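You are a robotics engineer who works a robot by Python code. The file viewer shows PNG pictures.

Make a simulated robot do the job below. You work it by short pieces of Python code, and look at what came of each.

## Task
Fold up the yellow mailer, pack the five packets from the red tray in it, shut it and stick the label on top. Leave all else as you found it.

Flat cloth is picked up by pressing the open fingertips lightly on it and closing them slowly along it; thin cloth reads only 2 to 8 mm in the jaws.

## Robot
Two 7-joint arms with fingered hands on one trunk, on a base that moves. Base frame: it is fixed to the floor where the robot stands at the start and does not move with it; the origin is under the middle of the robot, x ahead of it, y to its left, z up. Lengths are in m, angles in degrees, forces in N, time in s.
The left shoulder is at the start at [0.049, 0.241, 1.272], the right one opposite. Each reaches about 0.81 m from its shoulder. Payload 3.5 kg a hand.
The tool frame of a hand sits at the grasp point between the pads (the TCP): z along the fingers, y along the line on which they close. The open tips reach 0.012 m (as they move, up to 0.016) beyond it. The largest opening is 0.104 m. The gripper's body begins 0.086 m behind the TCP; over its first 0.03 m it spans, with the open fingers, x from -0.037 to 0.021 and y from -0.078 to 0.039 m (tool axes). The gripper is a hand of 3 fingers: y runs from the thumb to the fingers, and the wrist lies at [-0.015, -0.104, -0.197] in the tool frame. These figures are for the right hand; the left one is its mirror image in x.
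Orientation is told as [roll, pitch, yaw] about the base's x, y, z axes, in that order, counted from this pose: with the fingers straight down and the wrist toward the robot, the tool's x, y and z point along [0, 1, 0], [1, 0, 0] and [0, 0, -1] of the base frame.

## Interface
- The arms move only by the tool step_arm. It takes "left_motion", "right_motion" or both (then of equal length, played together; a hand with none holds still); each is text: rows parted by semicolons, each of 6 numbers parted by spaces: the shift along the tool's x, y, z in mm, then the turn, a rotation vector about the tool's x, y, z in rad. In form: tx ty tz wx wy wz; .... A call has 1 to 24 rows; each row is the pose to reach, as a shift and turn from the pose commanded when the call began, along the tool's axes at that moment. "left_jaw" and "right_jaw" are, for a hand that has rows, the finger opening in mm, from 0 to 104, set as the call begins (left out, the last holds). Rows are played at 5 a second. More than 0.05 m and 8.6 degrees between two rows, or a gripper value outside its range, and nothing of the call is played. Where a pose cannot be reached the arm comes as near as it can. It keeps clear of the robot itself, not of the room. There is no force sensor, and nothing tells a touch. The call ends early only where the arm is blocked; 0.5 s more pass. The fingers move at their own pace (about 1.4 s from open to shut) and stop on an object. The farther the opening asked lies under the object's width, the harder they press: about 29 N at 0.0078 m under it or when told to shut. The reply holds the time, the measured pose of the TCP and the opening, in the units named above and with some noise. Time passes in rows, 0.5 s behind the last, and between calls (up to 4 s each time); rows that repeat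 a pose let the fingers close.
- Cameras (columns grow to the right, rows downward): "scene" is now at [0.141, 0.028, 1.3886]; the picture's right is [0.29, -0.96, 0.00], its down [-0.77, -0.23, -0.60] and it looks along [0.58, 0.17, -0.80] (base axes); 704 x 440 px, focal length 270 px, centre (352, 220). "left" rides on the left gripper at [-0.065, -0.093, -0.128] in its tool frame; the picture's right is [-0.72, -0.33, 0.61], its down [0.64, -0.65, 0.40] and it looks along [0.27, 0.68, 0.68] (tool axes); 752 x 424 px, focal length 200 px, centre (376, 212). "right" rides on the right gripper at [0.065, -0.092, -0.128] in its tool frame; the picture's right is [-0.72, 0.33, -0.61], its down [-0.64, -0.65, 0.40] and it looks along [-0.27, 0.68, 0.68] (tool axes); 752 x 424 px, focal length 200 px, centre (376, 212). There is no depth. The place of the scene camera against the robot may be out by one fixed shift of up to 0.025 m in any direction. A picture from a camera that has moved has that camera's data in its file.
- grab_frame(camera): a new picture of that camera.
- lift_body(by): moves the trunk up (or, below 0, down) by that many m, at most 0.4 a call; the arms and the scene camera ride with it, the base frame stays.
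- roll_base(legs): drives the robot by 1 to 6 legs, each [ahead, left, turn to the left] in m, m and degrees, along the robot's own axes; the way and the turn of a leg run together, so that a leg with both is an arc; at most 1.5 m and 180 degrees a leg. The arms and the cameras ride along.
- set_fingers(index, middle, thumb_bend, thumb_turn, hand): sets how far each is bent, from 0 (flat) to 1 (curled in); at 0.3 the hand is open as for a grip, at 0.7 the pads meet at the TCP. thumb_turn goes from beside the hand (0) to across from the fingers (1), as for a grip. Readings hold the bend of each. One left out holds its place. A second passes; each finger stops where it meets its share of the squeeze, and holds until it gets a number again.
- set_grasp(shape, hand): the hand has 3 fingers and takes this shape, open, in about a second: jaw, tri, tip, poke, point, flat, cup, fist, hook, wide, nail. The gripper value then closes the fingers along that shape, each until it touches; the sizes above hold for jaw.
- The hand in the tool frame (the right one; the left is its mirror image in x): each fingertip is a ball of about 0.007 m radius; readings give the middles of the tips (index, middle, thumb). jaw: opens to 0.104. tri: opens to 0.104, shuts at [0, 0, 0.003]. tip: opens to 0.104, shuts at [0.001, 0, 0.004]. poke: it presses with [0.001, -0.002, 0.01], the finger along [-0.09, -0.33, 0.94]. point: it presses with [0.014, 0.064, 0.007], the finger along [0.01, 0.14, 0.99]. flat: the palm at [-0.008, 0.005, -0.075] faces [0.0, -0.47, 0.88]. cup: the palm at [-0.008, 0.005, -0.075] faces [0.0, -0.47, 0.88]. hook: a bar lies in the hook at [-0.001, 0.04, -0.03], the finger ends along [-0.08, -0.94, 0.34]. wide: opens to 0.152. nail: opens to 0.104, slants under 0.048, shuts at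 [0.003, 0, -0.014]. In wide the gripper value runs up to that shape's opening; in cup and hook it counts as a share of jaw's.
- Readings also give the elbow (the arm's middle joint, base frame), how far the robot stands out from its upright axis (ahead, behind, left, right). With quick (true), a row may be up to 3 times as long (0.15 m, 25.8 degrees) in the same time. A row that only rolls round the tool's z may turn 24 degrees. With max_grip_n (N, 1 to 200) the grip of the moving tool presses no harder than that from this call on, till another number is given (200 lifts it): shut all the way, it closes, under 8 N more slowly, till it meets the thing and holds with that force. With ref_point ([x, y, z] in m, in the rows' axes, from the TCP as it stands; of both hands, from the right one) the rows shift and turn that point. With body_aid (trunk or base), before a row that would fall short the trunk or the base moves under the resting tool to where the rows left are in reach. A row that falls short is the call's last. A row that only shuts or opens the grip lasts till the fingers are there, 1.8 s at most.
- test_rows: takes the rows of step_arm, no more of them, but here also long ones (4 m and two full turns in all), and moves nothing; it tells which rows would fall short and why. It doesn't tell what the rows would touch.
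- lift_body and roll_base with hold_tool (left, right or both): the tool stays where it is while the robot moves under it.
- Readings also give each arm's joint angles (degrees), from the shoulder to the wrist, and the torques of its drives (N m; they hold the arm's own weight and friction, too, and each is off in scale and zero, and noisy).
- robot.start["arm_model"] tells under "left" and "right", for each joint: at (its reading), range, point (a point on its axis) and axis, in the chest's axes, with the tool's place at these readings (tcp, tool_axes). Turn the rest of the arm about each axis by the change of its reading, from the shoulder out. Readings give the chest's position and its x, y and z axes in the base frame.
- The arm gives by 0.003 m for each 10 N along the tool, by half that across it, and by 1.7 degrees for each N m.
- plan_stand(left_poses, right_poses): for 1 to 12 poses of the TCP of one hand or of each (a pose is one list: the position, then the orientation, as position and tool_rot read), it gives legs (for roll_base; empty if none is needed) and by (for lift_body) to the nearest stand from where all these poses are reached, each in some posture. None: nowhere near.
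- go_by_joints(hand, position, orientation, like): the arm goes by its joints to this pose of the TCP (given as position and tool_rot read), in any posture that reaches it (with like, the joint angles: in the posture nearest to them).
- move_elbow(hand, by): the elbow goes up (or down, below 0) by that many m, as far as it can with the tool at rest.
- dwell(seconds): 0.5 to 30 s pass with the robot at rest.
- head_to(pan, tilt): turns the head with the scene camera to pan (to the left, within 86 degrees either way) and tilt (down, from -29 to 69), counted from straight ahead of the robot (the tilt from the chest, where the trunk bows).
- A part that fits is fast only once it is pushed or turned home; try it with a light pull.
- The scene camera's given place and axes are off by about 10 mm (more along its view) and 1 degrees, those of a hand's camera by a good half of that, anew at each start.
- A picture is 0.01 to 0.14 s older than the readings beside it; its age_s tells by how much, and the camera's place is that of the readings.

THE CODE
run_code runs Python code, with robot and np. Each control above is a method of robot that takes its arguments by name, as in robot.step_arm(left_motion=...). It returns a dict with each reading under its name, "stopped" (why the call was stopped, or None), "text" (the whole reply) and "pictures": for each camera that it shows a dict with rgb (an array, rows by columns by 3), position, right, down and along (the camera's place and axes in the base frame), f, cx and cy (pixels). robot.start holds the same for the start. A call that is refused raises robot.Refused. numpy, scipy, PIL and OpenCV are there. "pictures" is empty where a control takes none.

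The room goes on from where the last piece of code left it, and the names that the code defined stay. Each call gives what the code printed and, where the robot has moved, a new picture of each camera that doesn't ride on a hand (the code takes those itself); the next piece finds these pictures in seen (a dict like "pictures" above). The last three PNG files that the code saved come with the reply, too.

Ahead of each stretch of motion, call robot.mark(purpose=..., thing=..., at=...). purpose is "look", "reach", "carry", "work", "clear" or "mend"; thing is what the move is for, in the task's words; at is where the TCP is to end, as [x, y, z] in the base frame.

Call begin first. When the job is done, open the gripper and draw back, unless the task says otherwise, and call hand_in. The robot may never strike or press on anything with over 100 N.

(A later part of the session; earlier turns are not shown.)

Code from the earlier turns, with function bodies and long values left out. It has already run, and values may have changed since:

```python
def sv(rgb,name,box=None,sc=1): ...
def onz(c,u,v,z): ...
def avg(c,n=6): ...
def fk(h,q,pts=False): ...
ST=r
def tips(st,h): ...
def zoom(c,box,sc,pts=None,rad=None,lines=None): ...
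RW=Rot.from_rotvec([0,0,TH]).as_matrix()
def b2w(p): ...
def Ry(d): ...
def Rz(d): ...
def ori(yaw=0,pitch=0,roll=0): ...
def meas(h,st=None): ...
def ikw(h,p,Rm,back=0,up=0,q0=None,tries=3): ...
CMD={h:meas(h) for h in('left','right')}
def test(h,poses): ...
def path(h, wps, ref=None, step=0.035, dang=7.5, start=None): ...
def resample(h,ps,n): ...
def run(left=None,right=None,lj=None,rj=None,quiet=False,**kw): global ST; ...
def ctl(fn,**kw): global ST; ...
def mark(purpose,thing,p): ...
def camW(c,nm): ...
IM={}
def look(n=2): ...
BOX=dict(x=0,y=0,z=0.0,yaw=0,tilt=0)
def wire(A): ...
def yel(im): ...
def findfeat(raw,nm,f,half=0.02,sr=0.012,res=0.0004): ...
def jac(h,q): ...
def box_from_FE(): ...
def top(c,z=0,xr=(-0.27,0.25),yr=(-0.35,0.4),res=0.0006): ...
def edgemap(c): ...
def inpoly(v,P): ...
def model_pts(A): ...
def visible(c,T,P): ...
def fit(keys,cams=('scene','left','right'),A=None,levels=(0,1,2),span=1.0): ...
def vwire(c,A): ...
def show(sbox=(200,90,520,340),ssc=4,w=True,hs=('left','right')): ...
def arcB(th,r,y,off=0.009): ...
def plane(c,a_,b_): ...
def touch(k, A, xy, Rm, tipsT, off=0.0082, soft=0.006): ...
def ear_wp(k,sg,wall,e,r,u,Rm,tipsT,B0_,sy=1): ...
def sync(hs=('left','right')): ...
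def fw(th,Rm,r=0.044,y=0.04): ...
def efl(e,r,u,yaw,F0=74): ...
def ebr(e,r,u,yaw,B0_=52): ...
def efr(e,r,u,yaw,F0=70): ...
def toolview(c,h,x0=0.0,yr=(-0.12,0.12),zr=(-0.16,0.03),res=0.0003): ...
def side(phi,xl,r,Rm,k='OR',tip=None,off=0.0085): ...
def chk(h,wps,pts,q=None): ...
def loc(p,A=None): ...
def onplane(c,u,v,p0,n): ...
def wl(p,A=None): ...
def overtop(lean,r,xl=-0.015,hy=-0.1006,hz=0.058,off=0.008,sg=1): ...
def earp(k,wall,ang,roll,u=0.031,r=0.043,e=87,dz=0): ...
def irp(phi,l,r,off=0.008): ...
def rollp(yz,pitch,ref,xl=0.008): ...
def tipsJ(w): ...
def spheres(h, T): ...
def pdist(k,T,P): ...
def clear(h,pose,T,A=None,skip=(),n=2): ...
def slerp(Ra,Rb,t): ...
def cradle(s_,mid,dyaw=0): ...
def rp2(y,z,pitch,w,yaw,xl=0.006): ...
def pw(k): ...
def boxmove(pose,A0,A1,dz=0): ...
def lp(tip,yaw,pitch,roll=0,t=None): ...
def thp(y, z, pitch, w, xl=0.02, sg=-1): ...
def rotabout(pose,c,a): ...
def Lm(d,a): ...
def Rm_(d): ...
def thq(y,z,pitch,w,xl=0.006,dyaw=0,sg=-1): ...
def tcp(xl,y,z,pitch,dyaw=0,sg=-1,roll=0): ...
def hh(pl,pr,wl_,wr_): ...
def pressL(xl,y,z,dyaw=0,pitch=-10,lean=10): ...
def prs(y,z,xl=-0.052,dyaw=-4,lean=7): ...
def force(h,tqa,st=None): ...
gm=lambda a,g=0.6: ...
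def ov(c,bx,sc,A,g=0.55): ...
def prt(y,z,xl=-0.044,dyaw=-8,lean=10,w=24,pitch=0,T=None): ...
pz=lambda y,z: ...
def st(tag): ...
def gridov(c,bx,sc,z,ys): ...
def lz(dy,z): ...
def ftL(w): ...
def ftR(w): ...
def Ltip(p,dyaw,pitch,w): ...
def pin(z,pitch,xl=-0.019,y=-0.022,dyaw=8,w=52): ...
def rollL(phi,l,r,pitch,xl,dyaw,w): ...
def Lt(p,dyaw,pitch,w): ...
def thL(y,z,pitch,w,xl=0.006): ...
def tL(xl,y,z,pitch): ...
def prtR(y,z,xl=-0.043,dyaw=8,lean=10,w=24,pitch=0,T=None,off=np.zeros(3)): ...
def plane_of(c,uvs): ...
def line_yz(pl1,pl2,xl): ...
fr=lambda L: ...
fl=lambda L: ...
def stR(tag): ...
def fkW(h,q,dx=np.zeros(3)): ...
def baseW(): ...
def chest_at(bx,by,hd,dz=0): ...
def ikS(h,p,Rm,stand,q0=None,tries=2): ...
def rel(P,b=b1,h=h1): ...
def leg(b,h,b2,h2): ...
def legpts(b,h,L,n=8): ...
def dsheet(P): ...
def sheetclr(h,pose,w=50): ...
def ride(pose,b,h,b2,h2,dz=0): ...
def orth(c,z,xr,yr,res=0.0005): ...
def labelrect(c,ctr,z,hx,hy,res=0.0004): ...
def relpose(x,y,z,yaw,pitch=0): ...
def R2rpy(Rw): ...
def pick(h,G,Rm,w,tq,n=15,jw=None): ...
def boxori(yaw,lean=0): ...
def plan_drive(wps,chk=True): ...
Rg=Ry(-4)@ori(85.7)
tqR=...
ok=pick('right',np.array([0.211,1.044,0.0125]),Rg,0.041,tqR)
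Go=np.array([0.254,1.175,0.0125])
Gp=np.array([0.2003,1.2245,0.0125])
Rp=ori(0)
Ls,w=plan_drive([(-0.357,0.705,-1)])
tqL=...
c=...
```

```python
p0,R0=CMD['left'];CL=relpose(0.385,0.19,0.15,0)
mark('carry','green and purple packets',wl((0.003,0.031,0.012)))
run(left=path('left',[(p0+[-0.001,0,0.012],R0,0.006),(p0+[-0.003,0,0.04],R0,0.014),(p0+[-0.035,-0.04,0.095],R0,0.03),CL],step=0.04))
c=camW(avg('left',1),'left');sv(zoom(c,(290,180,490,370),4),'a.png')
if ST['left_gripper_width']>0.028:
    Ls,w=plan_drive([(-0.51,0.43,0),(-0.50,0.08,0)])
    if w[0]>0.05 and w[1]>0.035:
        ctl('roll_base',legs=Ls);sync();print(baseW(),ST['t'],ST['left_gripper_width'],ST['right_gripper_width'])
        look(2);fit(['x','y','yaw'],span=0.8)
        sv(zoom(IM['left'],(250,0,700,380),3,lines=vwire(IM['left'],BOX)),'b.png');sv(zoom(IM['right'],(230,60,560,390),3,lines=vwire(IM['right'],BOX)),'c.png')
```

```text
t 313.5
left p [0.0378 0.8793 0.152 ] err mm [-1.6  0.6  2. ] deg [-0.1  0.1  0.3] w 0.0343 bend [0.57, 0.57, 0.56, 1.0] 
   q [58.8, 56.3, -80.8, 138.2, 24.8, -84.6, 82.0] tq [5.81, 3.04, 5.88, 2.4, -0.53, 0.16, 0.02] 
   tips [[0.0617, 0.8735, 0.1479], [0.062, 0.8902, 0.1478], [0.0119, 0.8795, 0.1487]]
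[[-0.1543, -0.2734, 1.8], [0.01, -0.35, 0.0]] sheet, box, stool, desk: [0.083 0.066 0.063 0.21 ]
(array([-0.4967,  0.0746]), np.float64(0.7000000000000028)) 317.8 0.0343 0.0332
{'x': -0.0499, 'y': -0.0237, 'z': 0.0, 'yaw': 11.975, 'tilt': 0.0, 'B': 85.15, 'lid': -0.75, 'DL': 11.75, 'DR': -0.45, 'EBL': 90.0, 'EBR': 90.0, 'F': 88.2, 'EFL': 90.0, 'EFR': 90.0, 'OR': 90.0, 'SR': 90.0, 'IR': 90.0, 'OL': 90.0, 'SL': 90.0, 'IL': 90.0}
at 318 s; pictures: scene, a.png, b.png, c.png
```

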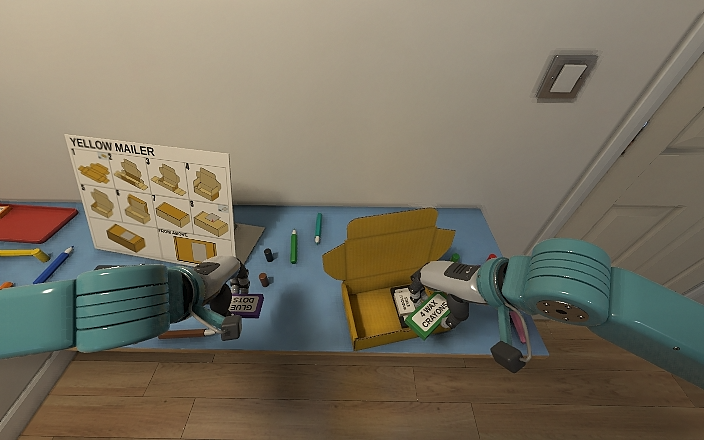

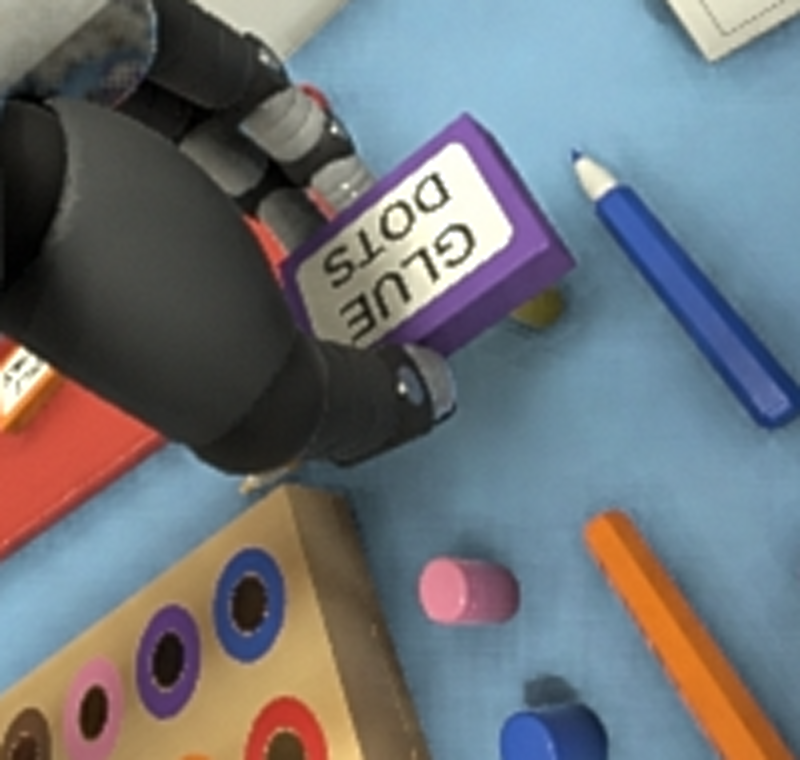

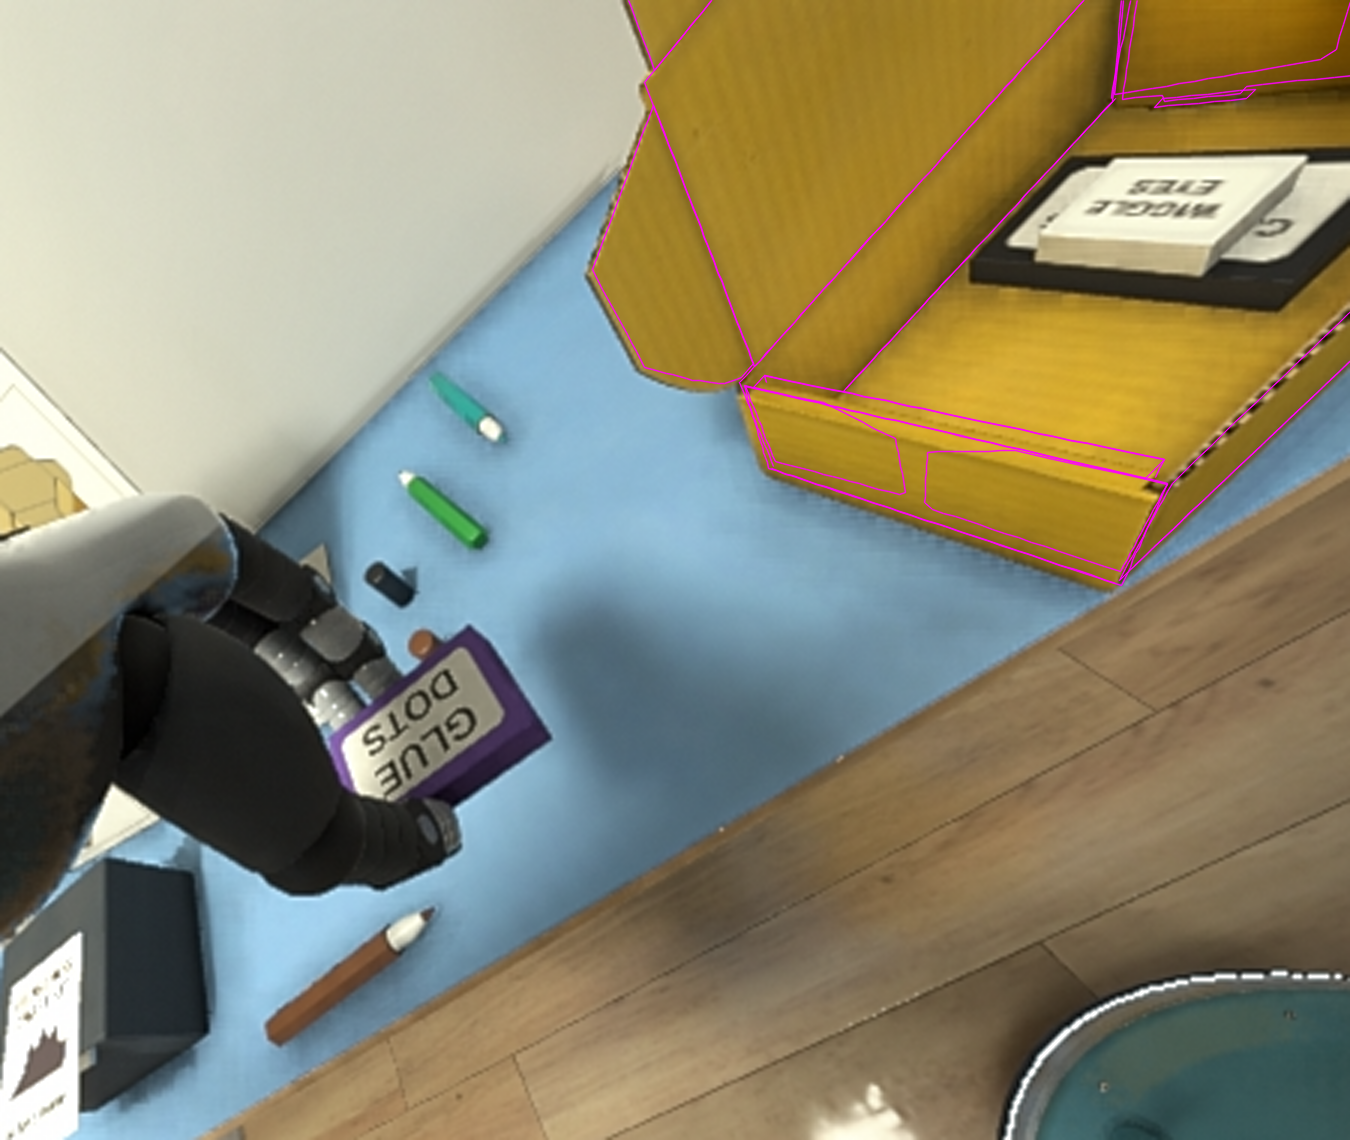

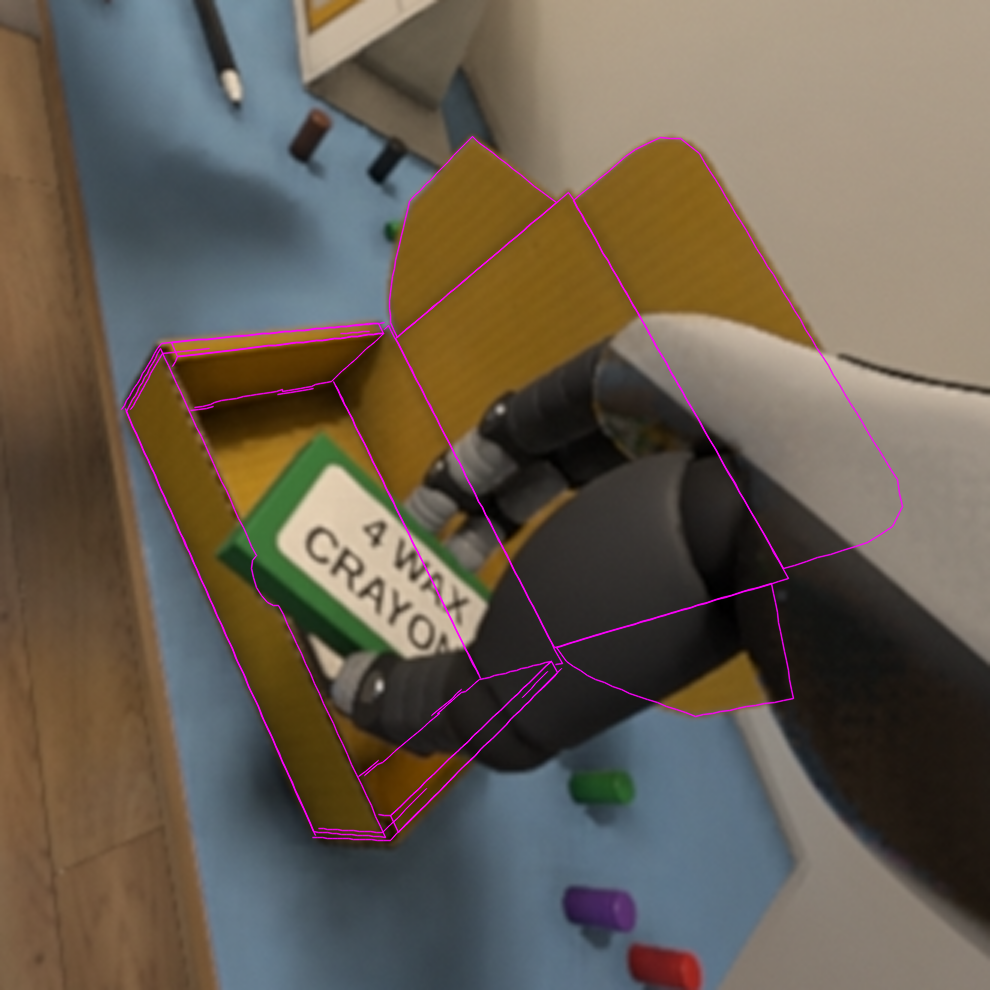

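```python
Lc=IM['left']
f=lambda u,v,z:loc(onz(Lc,250+u/3,v/3,z)).round(4)
print('black top-left',f(970,262,0.014),f(1283,288,0.014),'foot',f(970,283,0),f(1280,310,0))
print('white top-left',f(1040,235,0.028),f(1220,245,0.028),'foot',f(1036,265,0.014),f(1210,275,0.014))
print(ST['right_fingertips'])
Rp=boxori(90,4);PG=wl((0.004,0.041,0.0118))
print(clear('right',(PG,Rp),tipsJ(48),skip=('base',),n=3))
print([ (n_,loc(PG+Rp@c_).round(3).tolist(),r) for n_,c_,r in spheres('right',tipsJ(48)) if n_=='thumb'])
print(ikw('right',PG,Rp))
```

```text
black top-left [ 0.0526 -0.0039  0.014 ] [-0.0397  0.0002  0.014 ] foot [ 0.0535 -0.0062  0.    ] [-0.0402 -0.0042  0.    ]
white top-left [ 0.0295 -0.0046  0.028 ] [-0.0211 -0.002   0.028 ] foot [ 0.0291 -0.004   0.014 ] [-0.0209 -0.0034  0.014 ]
[[0.0054, 0.0232, 0.0039], [-0.0122, 0.0232, 0.0034], [-0.0004, -0.029, 0.0032]]
[(1.4, 'idx', 'desk'), (8.7, 'mid', 'IL'), (9.2, 'mid', 'SL')]
[('thumb', [-0.004, 0.009, 0.083], 0.018), ('thumb', [-0.002, 0.006, 0.065], 0.017), ('thumb', [0.0, 0.004, 0.048], 0.013), ('thumb', [0.002, 0.003, 0.034], 0.011), ('thumb', [0.003, 0.004, 0.021], 0.009), ('thumb', [0.004, 0.01, 0.008], 0.0075)]
(np.float64(0.0043199542814771445), array([ 49.5047,  24.9239, -67.6428,  75.6316,  83.7912, -59.1167,
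       -68.7944]))
at 318 s; pictures: none, as the robot has not moved
```

```python
PG=wl((0.004,0.0435,0.0118));p0,R0=CMD['right']
ps=path('right',[(PG+[-0.018,-0.012,0.10],slerp(R0,Rp,0.9)),(PG+[-0.002,0,0.068],Rp,0.02),(PG+[0,0,0.012],Rp,0.018),(PG,Rp,0.006)],step=0.03)
print(min(clear('right',p,tipsJ(40),skip=('base',))[0] for p in ps[:-2]),min(hh(CMD['left'],p,40,40)[0] for p in ps))
mark('carry','green packet',PG)
run(right=ps)
c=camW(avg('left',2),'left');sv(zoom(c,(440,0,752,230),4),'b.png')
if meas('right')[0][2]<0.0155:
    CR=relpose(0.36,-0.24,0.15,45)
    mark('clear','green packet',CR[0])
    run(right=[CMD['right']]*2,rj=47,quiet=True);print(ST['right_fingertips'])
    d=PG
    pr=path('right',[(d+[0,0,0.02],Rp,0.02),(d+[-0.004,-0.004,0.075],Rp,0.03),(d+[-0.04,-0.07,0.12],slerp(Rp,CR[1],0.35)),CR],step=0.04)
    Rq=boxori(-3);PP=wl((0.002,0.049,0.0245));p1,R1=CMD['left']
    pl=path('left',[(np.array([-0.10,0.13,0.135]),slerp(R1,Rq,0.5),0.026),(PP+[-0.015,0.02,0.085],Rq,0.025),(PP+[-0.002,0,0.05],Rq,0.02)],step=0.03)
    pl=[CMD['left']]*3+pl;pr=pr+[pr[-1]]*max(0,len(pl)-len(pr));pl=resample('left',pl,len(pr))
    m=[hh(a,b,40,48)[0] for a,b in zip(pl,pr)];print(m,min(clear('left',a,tipsJ(40),skip=('base',))[0] for a in pl))
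    if min(m)>30:
        mark('carry','purple packet',PP)
        run(left=pl,right=pr)
        look(2)
        sv(top(IM['left'],z=0.013,xr=(-0.15,0.05),yr=(-0.16,0.12),res=0.00025),'c.png')
```

```text
(8.6, 'mid', 'IL') 192.3
t 322.1
right p [-0.0561  0.0216  0.0137] err mm [-1.1  1.9  1.9] deg [-0.2  0.1 -0.3] w 0.0349 bend [0.58, 0.58, 0.55, 1.0] 
   q [47.6, 23.8, -64.1, 75.8, 80.9, -61.3, -68.4] tq [12.71, -0.54, 3.88, 4.04, 0.53, 0.33, 0.06] 
   tips [[-0.0654, 0.0417, 0.0087], [-0.0494, 0.0456, 0.01], [-0.0496, -0.0067, 0.0106]]
[[0.0059, 0.0289, 0.0042], [-0.0118, 0.0291, 0.0044], [0.0001, -0.033, 0.0033]]
[200.9, 195.8, 193.4, 189.0, 172.9, 158.3, 150.4, 143.1, 136.5, 130.0, 125.2, 100.6, 76.3, 69.3, 61.3, 53.6] (24.4, 'mid', 'lid')
t 327.5
left p [-0.0589  0.0249  0.0753] err mm [1.2 0.2 0.8] deg [0.1 0.  0. ] w 0.0358 bend [0.58, 0.57, 0.55, 1.0] 
   q [57.0, 1.7, -86.6, 89.0, 15.4, -93.4, 92.8] tq [7.9, -3.17, 5.56, 3.11, -0.77, 0.12, 0.1] 
   tips [[-0.0345, 0.0231, 0.0722], [-0.037, 0.0401, 0.0712], [-0.0848, 0.0211, 0.0734]]
right p [-0.1315 -0.163   0.1518] err mm [ 2.4 -1.6  1.8] deg [-0.   0.1  0.2] w 0.0469 bend [0.52, 0.52, 0.52, 1.0] 
   q [30.6, 75.2, -47.4, 131.5, 61.1, -47.4, 8.7] tq [6.69, 5.99, 4.35, 3.02, -0.01, 0.67, 0.1] 
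   tips [[-0.1156, -0.137, 0.1477], [-0.1028, -0.1503, 0.1473], [-0.1537, -0.1862, 0.1489]]
at 328 s; pictures: scene, b.png, c.png
```

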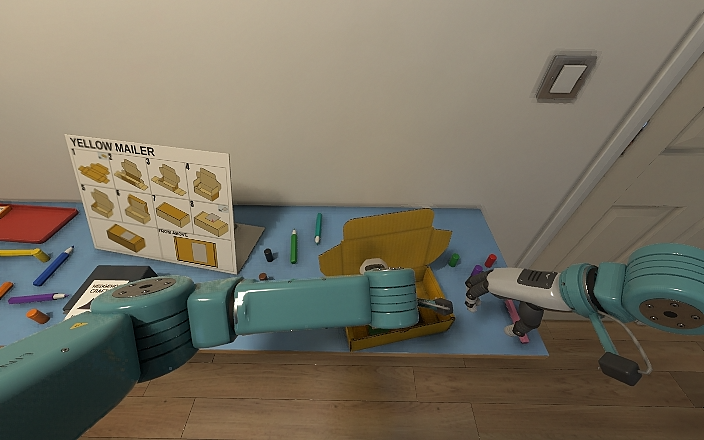

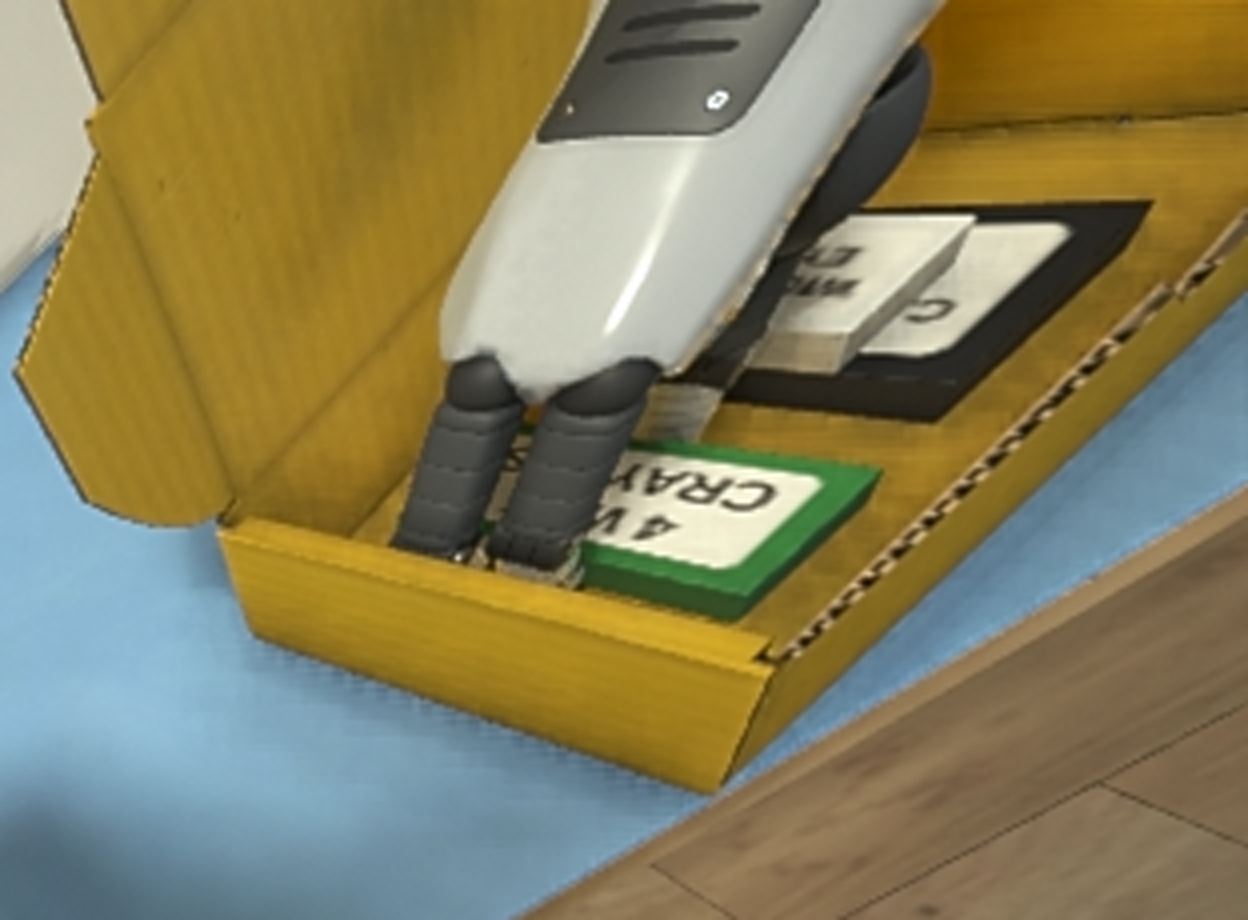

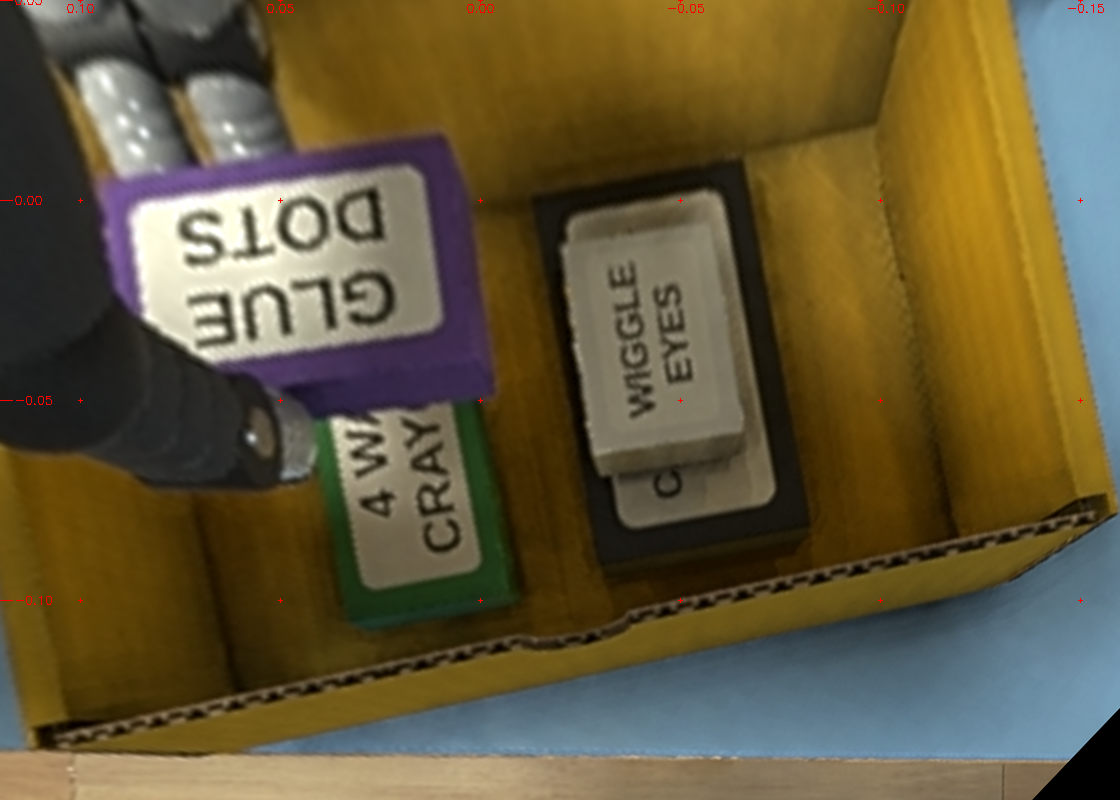

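```python
PP=wl((0.002,0.050,0.0245))
tqL=np.array(ST['left_joint torques'])
run(left=path('left',[(PP+[0,0,0.012],Rq,0.018),(PP,Rq,0.006)]),quiet=True);print(meas('left')[0].round(4),force('left',tqL))
CL=relpose(0.385,0.19,0.15,-5);CR=relpose(0.375,-0.16,0.15,30)
mark('clear','purple packet',CL[0])
run(left=[CMD['left']]*2,lj=50,quiet=True)
pl=path('left',[(PP+[0,0,0.02],Rq,0.02),(PP+[-0.003,0.002,0.065],Rq,0.025),(PP+[-0.04,0.07,0.11],slerp(Rq,CL[1],0.3)),CL],step=0.04)
pr=[CMD['right']]*5+path('right',[CR],step=0.02);pr=resample('right',pr,len(pl))
print([hh(a,b,50,82)[0] for a,b in zip(pl,pr)],min(clear('left',a,tipsJ(50),skip=('base',))[0] for a in pl))
run(left=pl,right=pr,rj=82,max_grip_n=200)
look(2);sv(zoom(IM['scene'],(300,190,500,370),6),'a.png')
Go=np.array([0.2505,1.1755,0.0125]);Ro=Ry(-4)@ori(96.5)
for st_ in[(-0.352,0.70,70,0),(-0.352,0.70,78,0),(-0.352,0.70,85,0),(-0.345,0.71,78,0)]:
    e,q,pts=ikS('right',Go,Ro,st_);print(st_,round(e,1),q.round(0),pts[1].round(2),pts[3].round(2),round(min(dsheet(pts[1]+(pts[3]-pts[1])*s) for s in np.linspace(0,1,9)),3))
```

```text
[-0.0571  0.0247  0.0257] [-0.9  1.3 -0.7]
[50.3, 52.1, 55.5, 84.2, 112.1, 135.4, 160.4, 185.6, 210.5, 227.1, 244.1] (16.7, 'mid', 'lid')
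t 333.9
left p [-0.1125  0.2676  0.1511] err mm [ 1.6 -1.2  1.1] deg [-0.1  0.  -0.1] w 0.0488 bend [0.51, 0.51, 0.52, 1.0] 
   q [58.1, 57.6, -80.2, 137.6, 25.3, -79.9, 77.1] tq [6.35, 2.59, 6.1, 2.46, -0.52, 0.21, 0.04] 
   tips [[-0.0811, 0.2588, 0.1475], [-0.0794, 0.2758, 0.1467], [-0.1448, 0.27, 0.1483]]
right p [-0.1207 -0.0815  0.1505] err mm [-0.9 -0.3  0.5] deg [-0.  -0.   0.1] w 0.0822 bend [0.39, 0.38, 0.38, 0.98] 
   q [32.9, 53.0, -49.9, 135.7, 34.9, -72.4, 36.9] tq [7.35, 4.01, 3.88, 3.92, -0.27, 0.62, 0.08] 
   tips [[-0.0831, -0.0521, 0.1462], [-0.0738, -0.0664, 0.1462], [-0.1623, -0.1071, 0.1482]]
(-0.352, 0.7, 70, 0) 23.1 [ 61.  21. -14.  11.  58. -41. -66.] [-0.11  0.66  0.47] [0.07 0.87 0.34] 0.219
(-0.352, 0.7, 78, 0) 4.5 [ 58.  28.   5.  11.  48. -46. -70.] [-0.11  0.7   0.47] [0.08 0.89 0.34] 0.223
(-0.352, 0.7, 85, 0) 0.0 [ 40.  37.   4.  34.  56. -52. -58.] [-0.11  0.73  0.47] [0.09 0.87 0.29] 0.191
(-0.345, 0.71, 78, 0) 0.0 [ 50.  31.  -6.  26.  56. -50. -60.] [-0.1   0.71  0.47] [0.09 0.87 0.31] 0.197
at 334 s; pictures: scene, a.png
```

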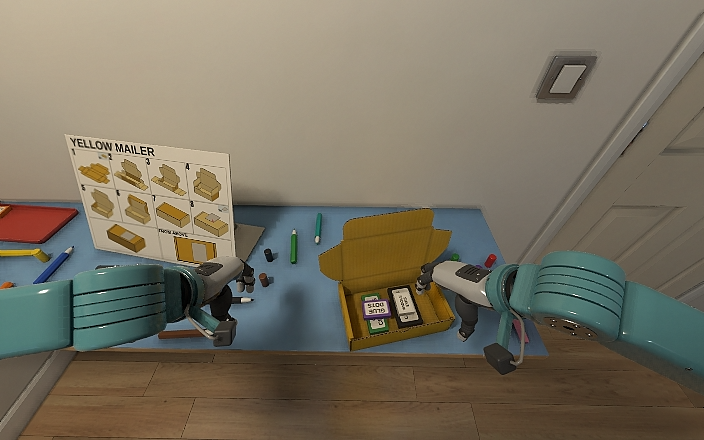

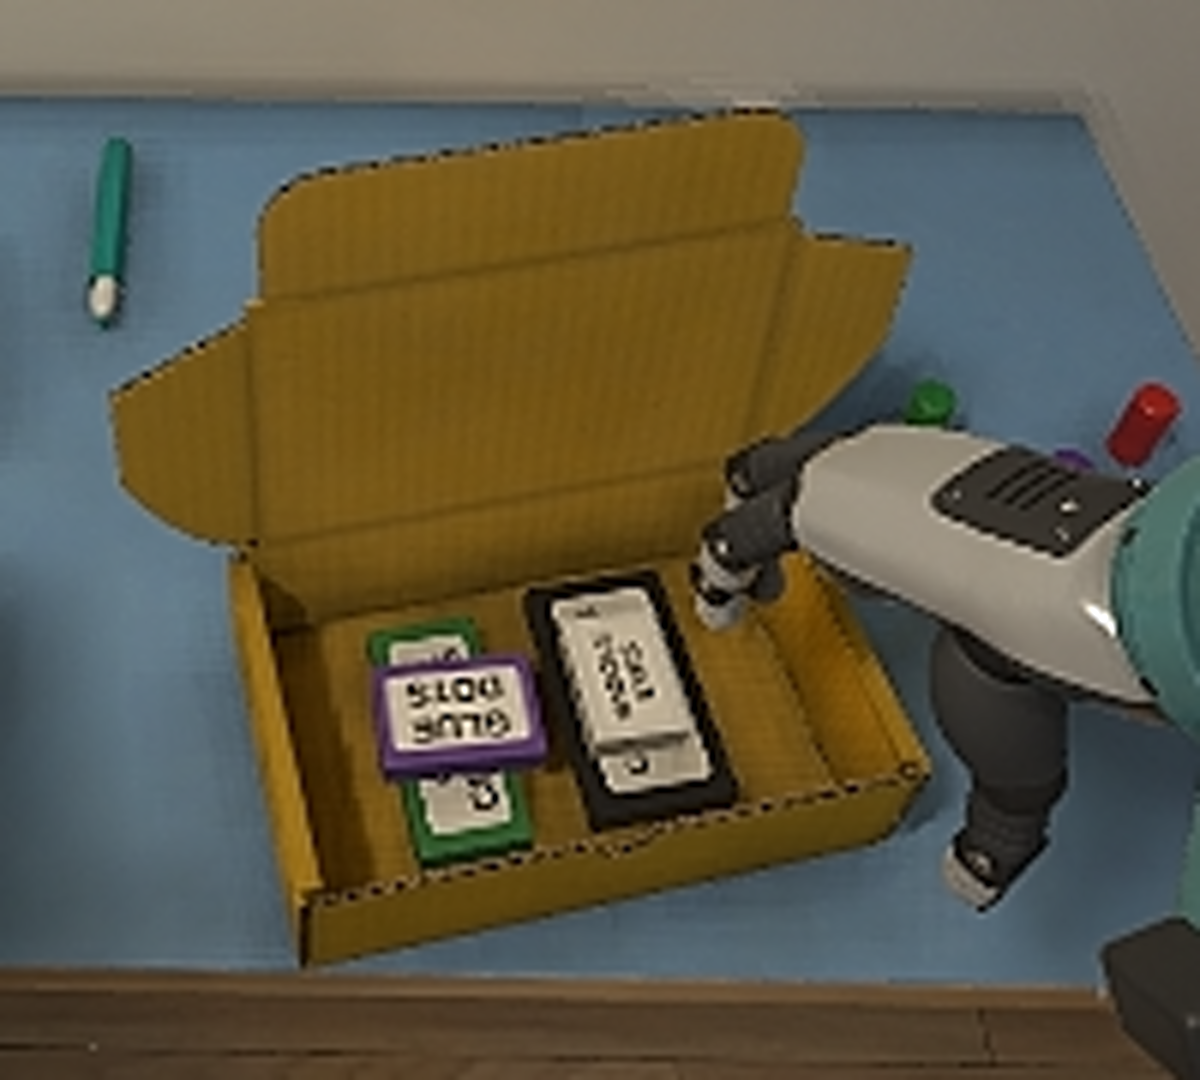

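```python
Go=np.array([0.2465,1.1755,0.0128]);Ro=Ry(-10)@ori(89)
for st_ in[(-0.352,0.70,62,0),(-0.352,0.70,68,0),(-0.352,0.70,74,0),(-0.352,0.70,80,0)]:
    e,q,pts=ikS('right',Go,Ro,st_);print(st_,round(e,1),q.round(0),pts[3].round(2),pts[5].round(3))
def armpts(h):
    ch=b2w(np.array(ST['chest position']));ca=RW.T@np.array(ST['chest axes']).T
    P=[ch+ca@x for x in fk(h,np.array(ST[h+'_joint angles']),True)[2]]
    return np.array([P[1]+(P[3]-P[1])*s for s in np.linspace(0,1,5)]+[P[3]+(P[5]-P[3])*s for s in np.linspace(0.25,1,4)])
print(armpts('right').round(2),b2w(np.array(ST['right_elbow'])))
def armclr(wps):
    b,h=baseW();b_,h_=b,h;o=[]
    for (x,y,hd) in wps:
        Lg=leg(b_,h_,(x,y),hd)
        for bb,hh_ in legpts(b_,h_,Lg,10):
            P=np.vstack([armpts('right'),armpts('left')]);P=np.r_[bb,0]+(P-np.r_[b,0])@Rz(hh_-h).T
            o.append((min(dsheet(p) for p in P)-0.065,1.39-P[:,1].max()-0.065,0.316-P[:,0].max()-0.065))
        b_,h_=np.array((x,y)),hd
    return np.min(o,0).round(3)
for wps in([(-0.54,0.42,15),(-0.352,0.70,76)],[(-0.56,0.50,30),(-0.352,0.70,76)]):
    plan_drive(wps);print('arm: sheet, left wall, back wall',armclr(wps))
```

```text
(-0.352, 0.7, 62, 0) 27.8 [ 63.  11. -30.  11.  56. -30. -51.] [0.05 0.85 0.34] [0.2   1.045 0.213]
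(-0.352, 0.7, 68, 0) 10.5 [ 62.  17. -21.  11.  52. -33. -54.] [0.06 0.87 0.33] [0.215 1.061 0.211]
(-0.352, 0.7, 74, 0) 0.0 [ 52.  26. -17.  28.  49. -40. -44.] [0.07 0.86 0.3 ] [0.225 1.071 0.209]
(-0.352, 0.7, 80, 0) 0.0 [ 39.  32.  -5.  44.  44. -45. -38.] [0.08 0.84 0.27] [0.225 1.071 0.209]
[[-0.45 -0.16  0.47]
 [-0.42 -0.22  0.43]
 [-0.39 -0.28  0.39]
 [-0.36 -0.33  0.34]
 [-0.33 -0.39  0.3 ]
 [-0.3  -0.33  0.31]
 [-0.27 -0.27  0.33]
 [-0.24 -0.21  0.34]
 [-0.2  -0.15  0.35]] [-0.3354 -0.3926  0.3029]
[[0.0044, 0.3494, 14.3], [0.3477, 0.0652, 61.0]] sheet, box, stool, desk: [0.156 0.05  0.063 0.211]
arm: sheet, left wall, back wall [0.025 0.3   0.112]
[[0.0523, 0.4321, 29.3], [0.2927, -0.047, 46.0]] sheet, box, stool, desk: [0.165 0.033 0.063 0.211]
arm: sheet, left wall, back wall [0.041 0.295 0.112]
at 334 s; pictures: none, as the robot has not moved
```

```python
wps=[(-0.54,0.34,8),(-0.47,0.64,74),(-0.35,0.70,78)]
Ls,w=plan_drive(wps);a=armclr(wps);print(a)
if w[0]>0.05 and w[1]>0.04 and w[2]>0.05 and a[0]>0.05:
    mark('reach','orange packet',Go)
    ctl('roll_base',legs=Ls);sync();print(baseW(),ST['t'])
    p0,R0=CMD['right']
    ps=path('right',[(Go+[-0.07,-0.03,0.09],Ro),(Go+[-0.006,0,0.035],Ro,0.025)],step=0.04)
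    r=test('right',ps+path('right',[(Go,Ro)],start=ps[-1]))
    look(1)
```

```text
[[-0.023, 0.2685, 7.3], [0.264, 0.1909, 66.0], [0.0873, -0.1019, 4.0]] sheet, box, stool, desk: [0.156 0.066 0.064 0.209]
[0.045 0.305 0.112]
at 334 s; pictures: none, as the robot has not moved
```

```python
mark('reach','orange packet',Go)
ctl('roll_base',legs=Ls);sync();print(baseW(),ST['t'])
p0,R0=CMD['right']
ps=path('right',[(Go+[-0.07,-0.03,0.09],Ro),(Go+[-0.006,0,0.035],Ro,0.025)],step=0.04)
r=test('right',ps+path('right',[(Go,Ro)],start=ps[-1]))
look(2);print(labelrect(IM['scene'],(0.253,1.177),0.0145,0.03,0.042))
print([ (n_,round((Go+Ro@c_)[0]+r_,3)) for n_,c_,r_ in spheres('right',tipsJ(82)) if n_ in('wrist','flange','cam')], max((Go+Ro@c_)[0]+r_ for n_,c_,r_ in spheres('right',tipsJ(82))))
```

```text
(array([-0.3412,  0.6874]), np.float64(75.6)) 339.8
every row is in reach
right fingertips at the last pose, as now bent (base frame): [[0.498, 1.317, 0.81], [0.514, 1.322, 0.813], [0.531, 1.226, 0.812]]
(array([0.2591, 1.1842, 0.0145]), (0.0337, 0.0592, 83.5))
[('flange', np.float64(0.268)), ('wrist', np.float64(0.271)), ('cam', np.float64(0.178))] 0.2712736998524474
at 340 s; pictures: scene
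```

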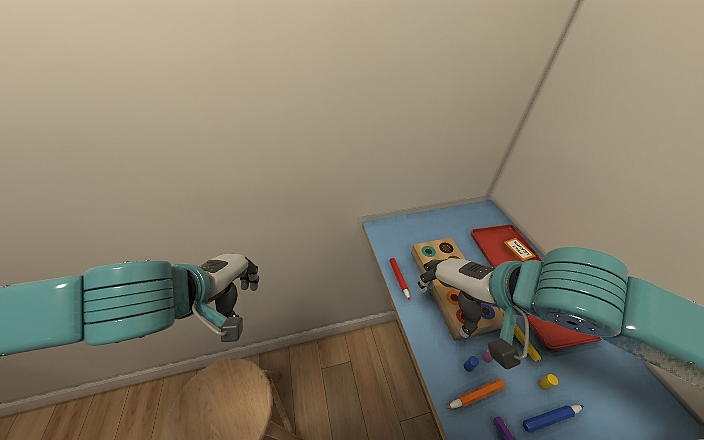

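```python
run(right=ps);print('elbow',b2w(np.array(ST['right_elbow'])))
tqR=np.array(ST['right_joint torques'])
c=camW(avg('right',3),'right')
sv(top(c,z=0.0145,xr=(0.16,0.33),yr=(1.09,1.28),res=0.0002),'a.png')
sv(zoom(c,(250,150,500,370),5),'b.png')
```

```text
t 342.7
right p [0.2403 1.1758 0.0491] err mm [-0.2  0.3  1.3] deg [-0.1  0.2  0.2] w 0.0822 bend [0.39, 0.38, 0.38, 0.98] 
   q [51.3, 40.6, -45.8, 48.6, 60.3, -40.0, -19.3] tq [13.59, 4.56, 3.35, 3.42, -0.01, 0.73, 0.15] 
   tips [[0.2358, 1.2233, 0.0439], [0.2525, 1.2236, 0.0468], [0.2407, 1.127, 0.0469]]
elbow [0.12   0.8187 0.3173]
at 343 s; pictures: scene, a.png, b.png
```

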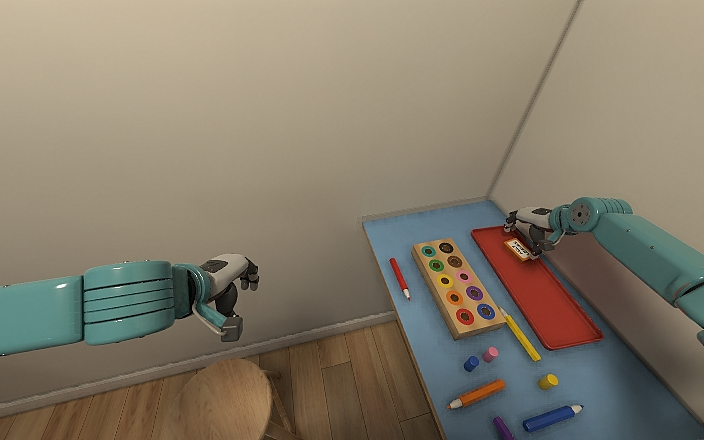

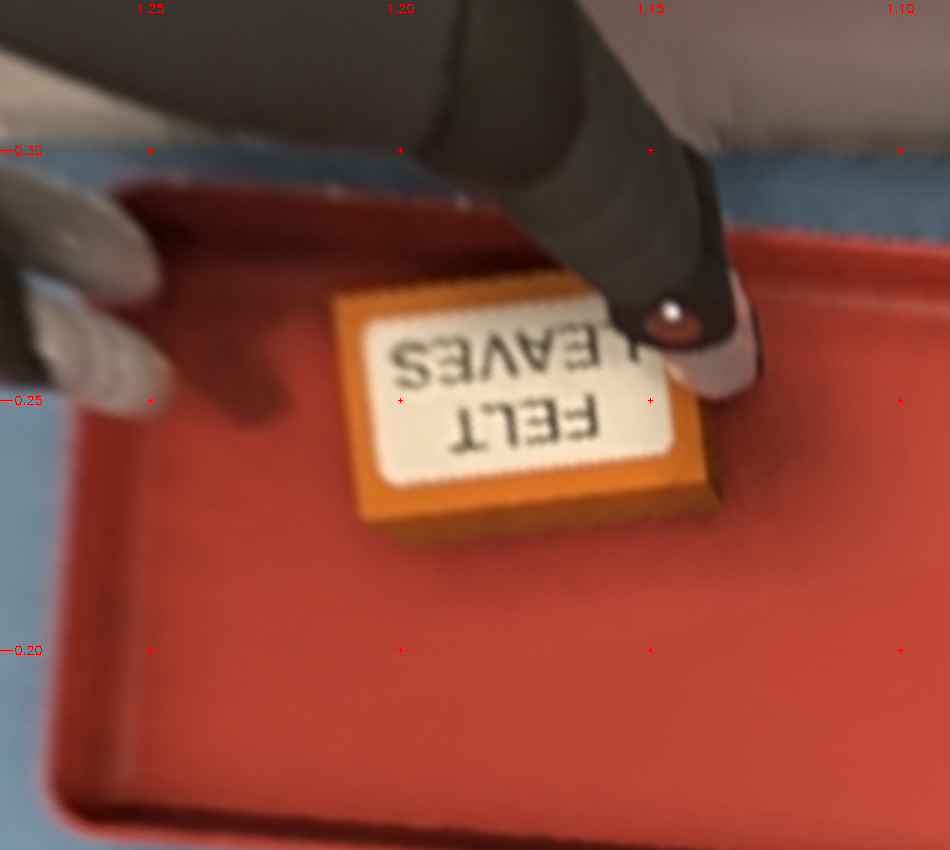

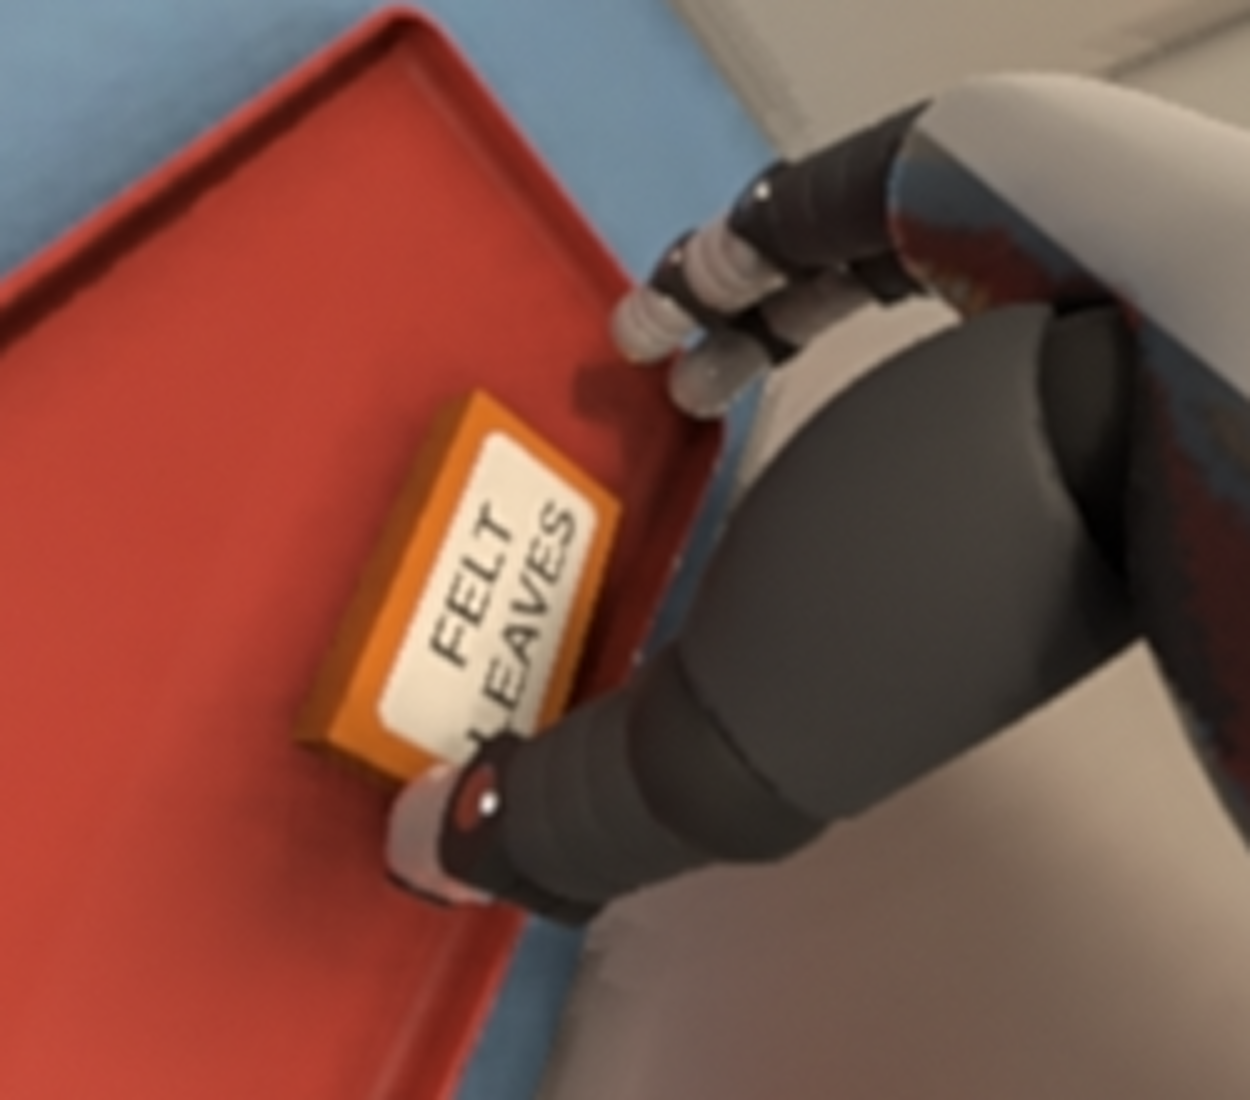

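```python
Ro=Ry(-8)@ori(93);Go=np.array([0.2495,1.1758,0.0123])
ok=pick('right',Go,Ro,0.067,tqR,n=13)
c=camW(avg('right',2),'right');sv(zoom(c,(280,170,480,370),5),'a.png')
if ok:
    p0,R0=CMD['right'];CR=relpose(0.375,-0.15,0.15,35)
    mark('carry','orange packet',wl((0.003,0.003,0.04)))
    ps=path('right',[(p0+[-0.001,0,0.012],R0,0.006),(p0+[-0.004,0,0.04],R0,0.014),(p0+[-0.05,-0.02,0.09],R0,0.03),CR],step=0.04)
    run(right=ps)
    c=camW(avg('right',2),'right');sv(zoom(c,(280,170,480,370),5),'b.png')
    wps=[(-0.47,0.64,70),(-0.55,0.36,8),(-0.51,0.02,4)]
    Ls,w=plan_drive(wps);a=armclr(wps);print(a)
```

```text
down [0.2485 1.1765 0.014 ] F [-1.2  0.7 -1.6] [[0.2407, 1.2235, 0.0087], [0.2574, 1.225, 0.0111], [0.252, 1.1278, 0.012]]
closed 0.0648 [[0.241, 1.2142, 0.0094], [0.2577, 1.2174, 0.0116], [0.2503, 1.1356, 0.0108]]
t 349.5
right p [-0.1023  1.0185  0.1527] err mm [-0.2  5.   2.7] deg [0.2 0.1 0. ] w 0.0642 bend [0.47, 0.46, 0.45, 0.99] 
   q [34.9, 53.1, -51.2, 134.6, 38.2, -70.0, 32.5] tq [7.54, 3.15, 3.8, 3.5, -0.22, 0.72, 0.05] 
   tips [[-0.1205, 1.0514, 0.1483], [-0.1053, 1.0592, 0.1488], [-0.0886, 0.9799, 0.1498]]
[[-0.0837, 0.1095, -5.6], [-0.2504, -0.1757, -62.0], [0.0042, -0.3424, -4.0]] sheet, box, stool, desk: [0.175 0.079 0.078 0.2  ]
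[0.032 0.308 0.1  ]
at 349 s; pictures: scene, a.png, b.png
```

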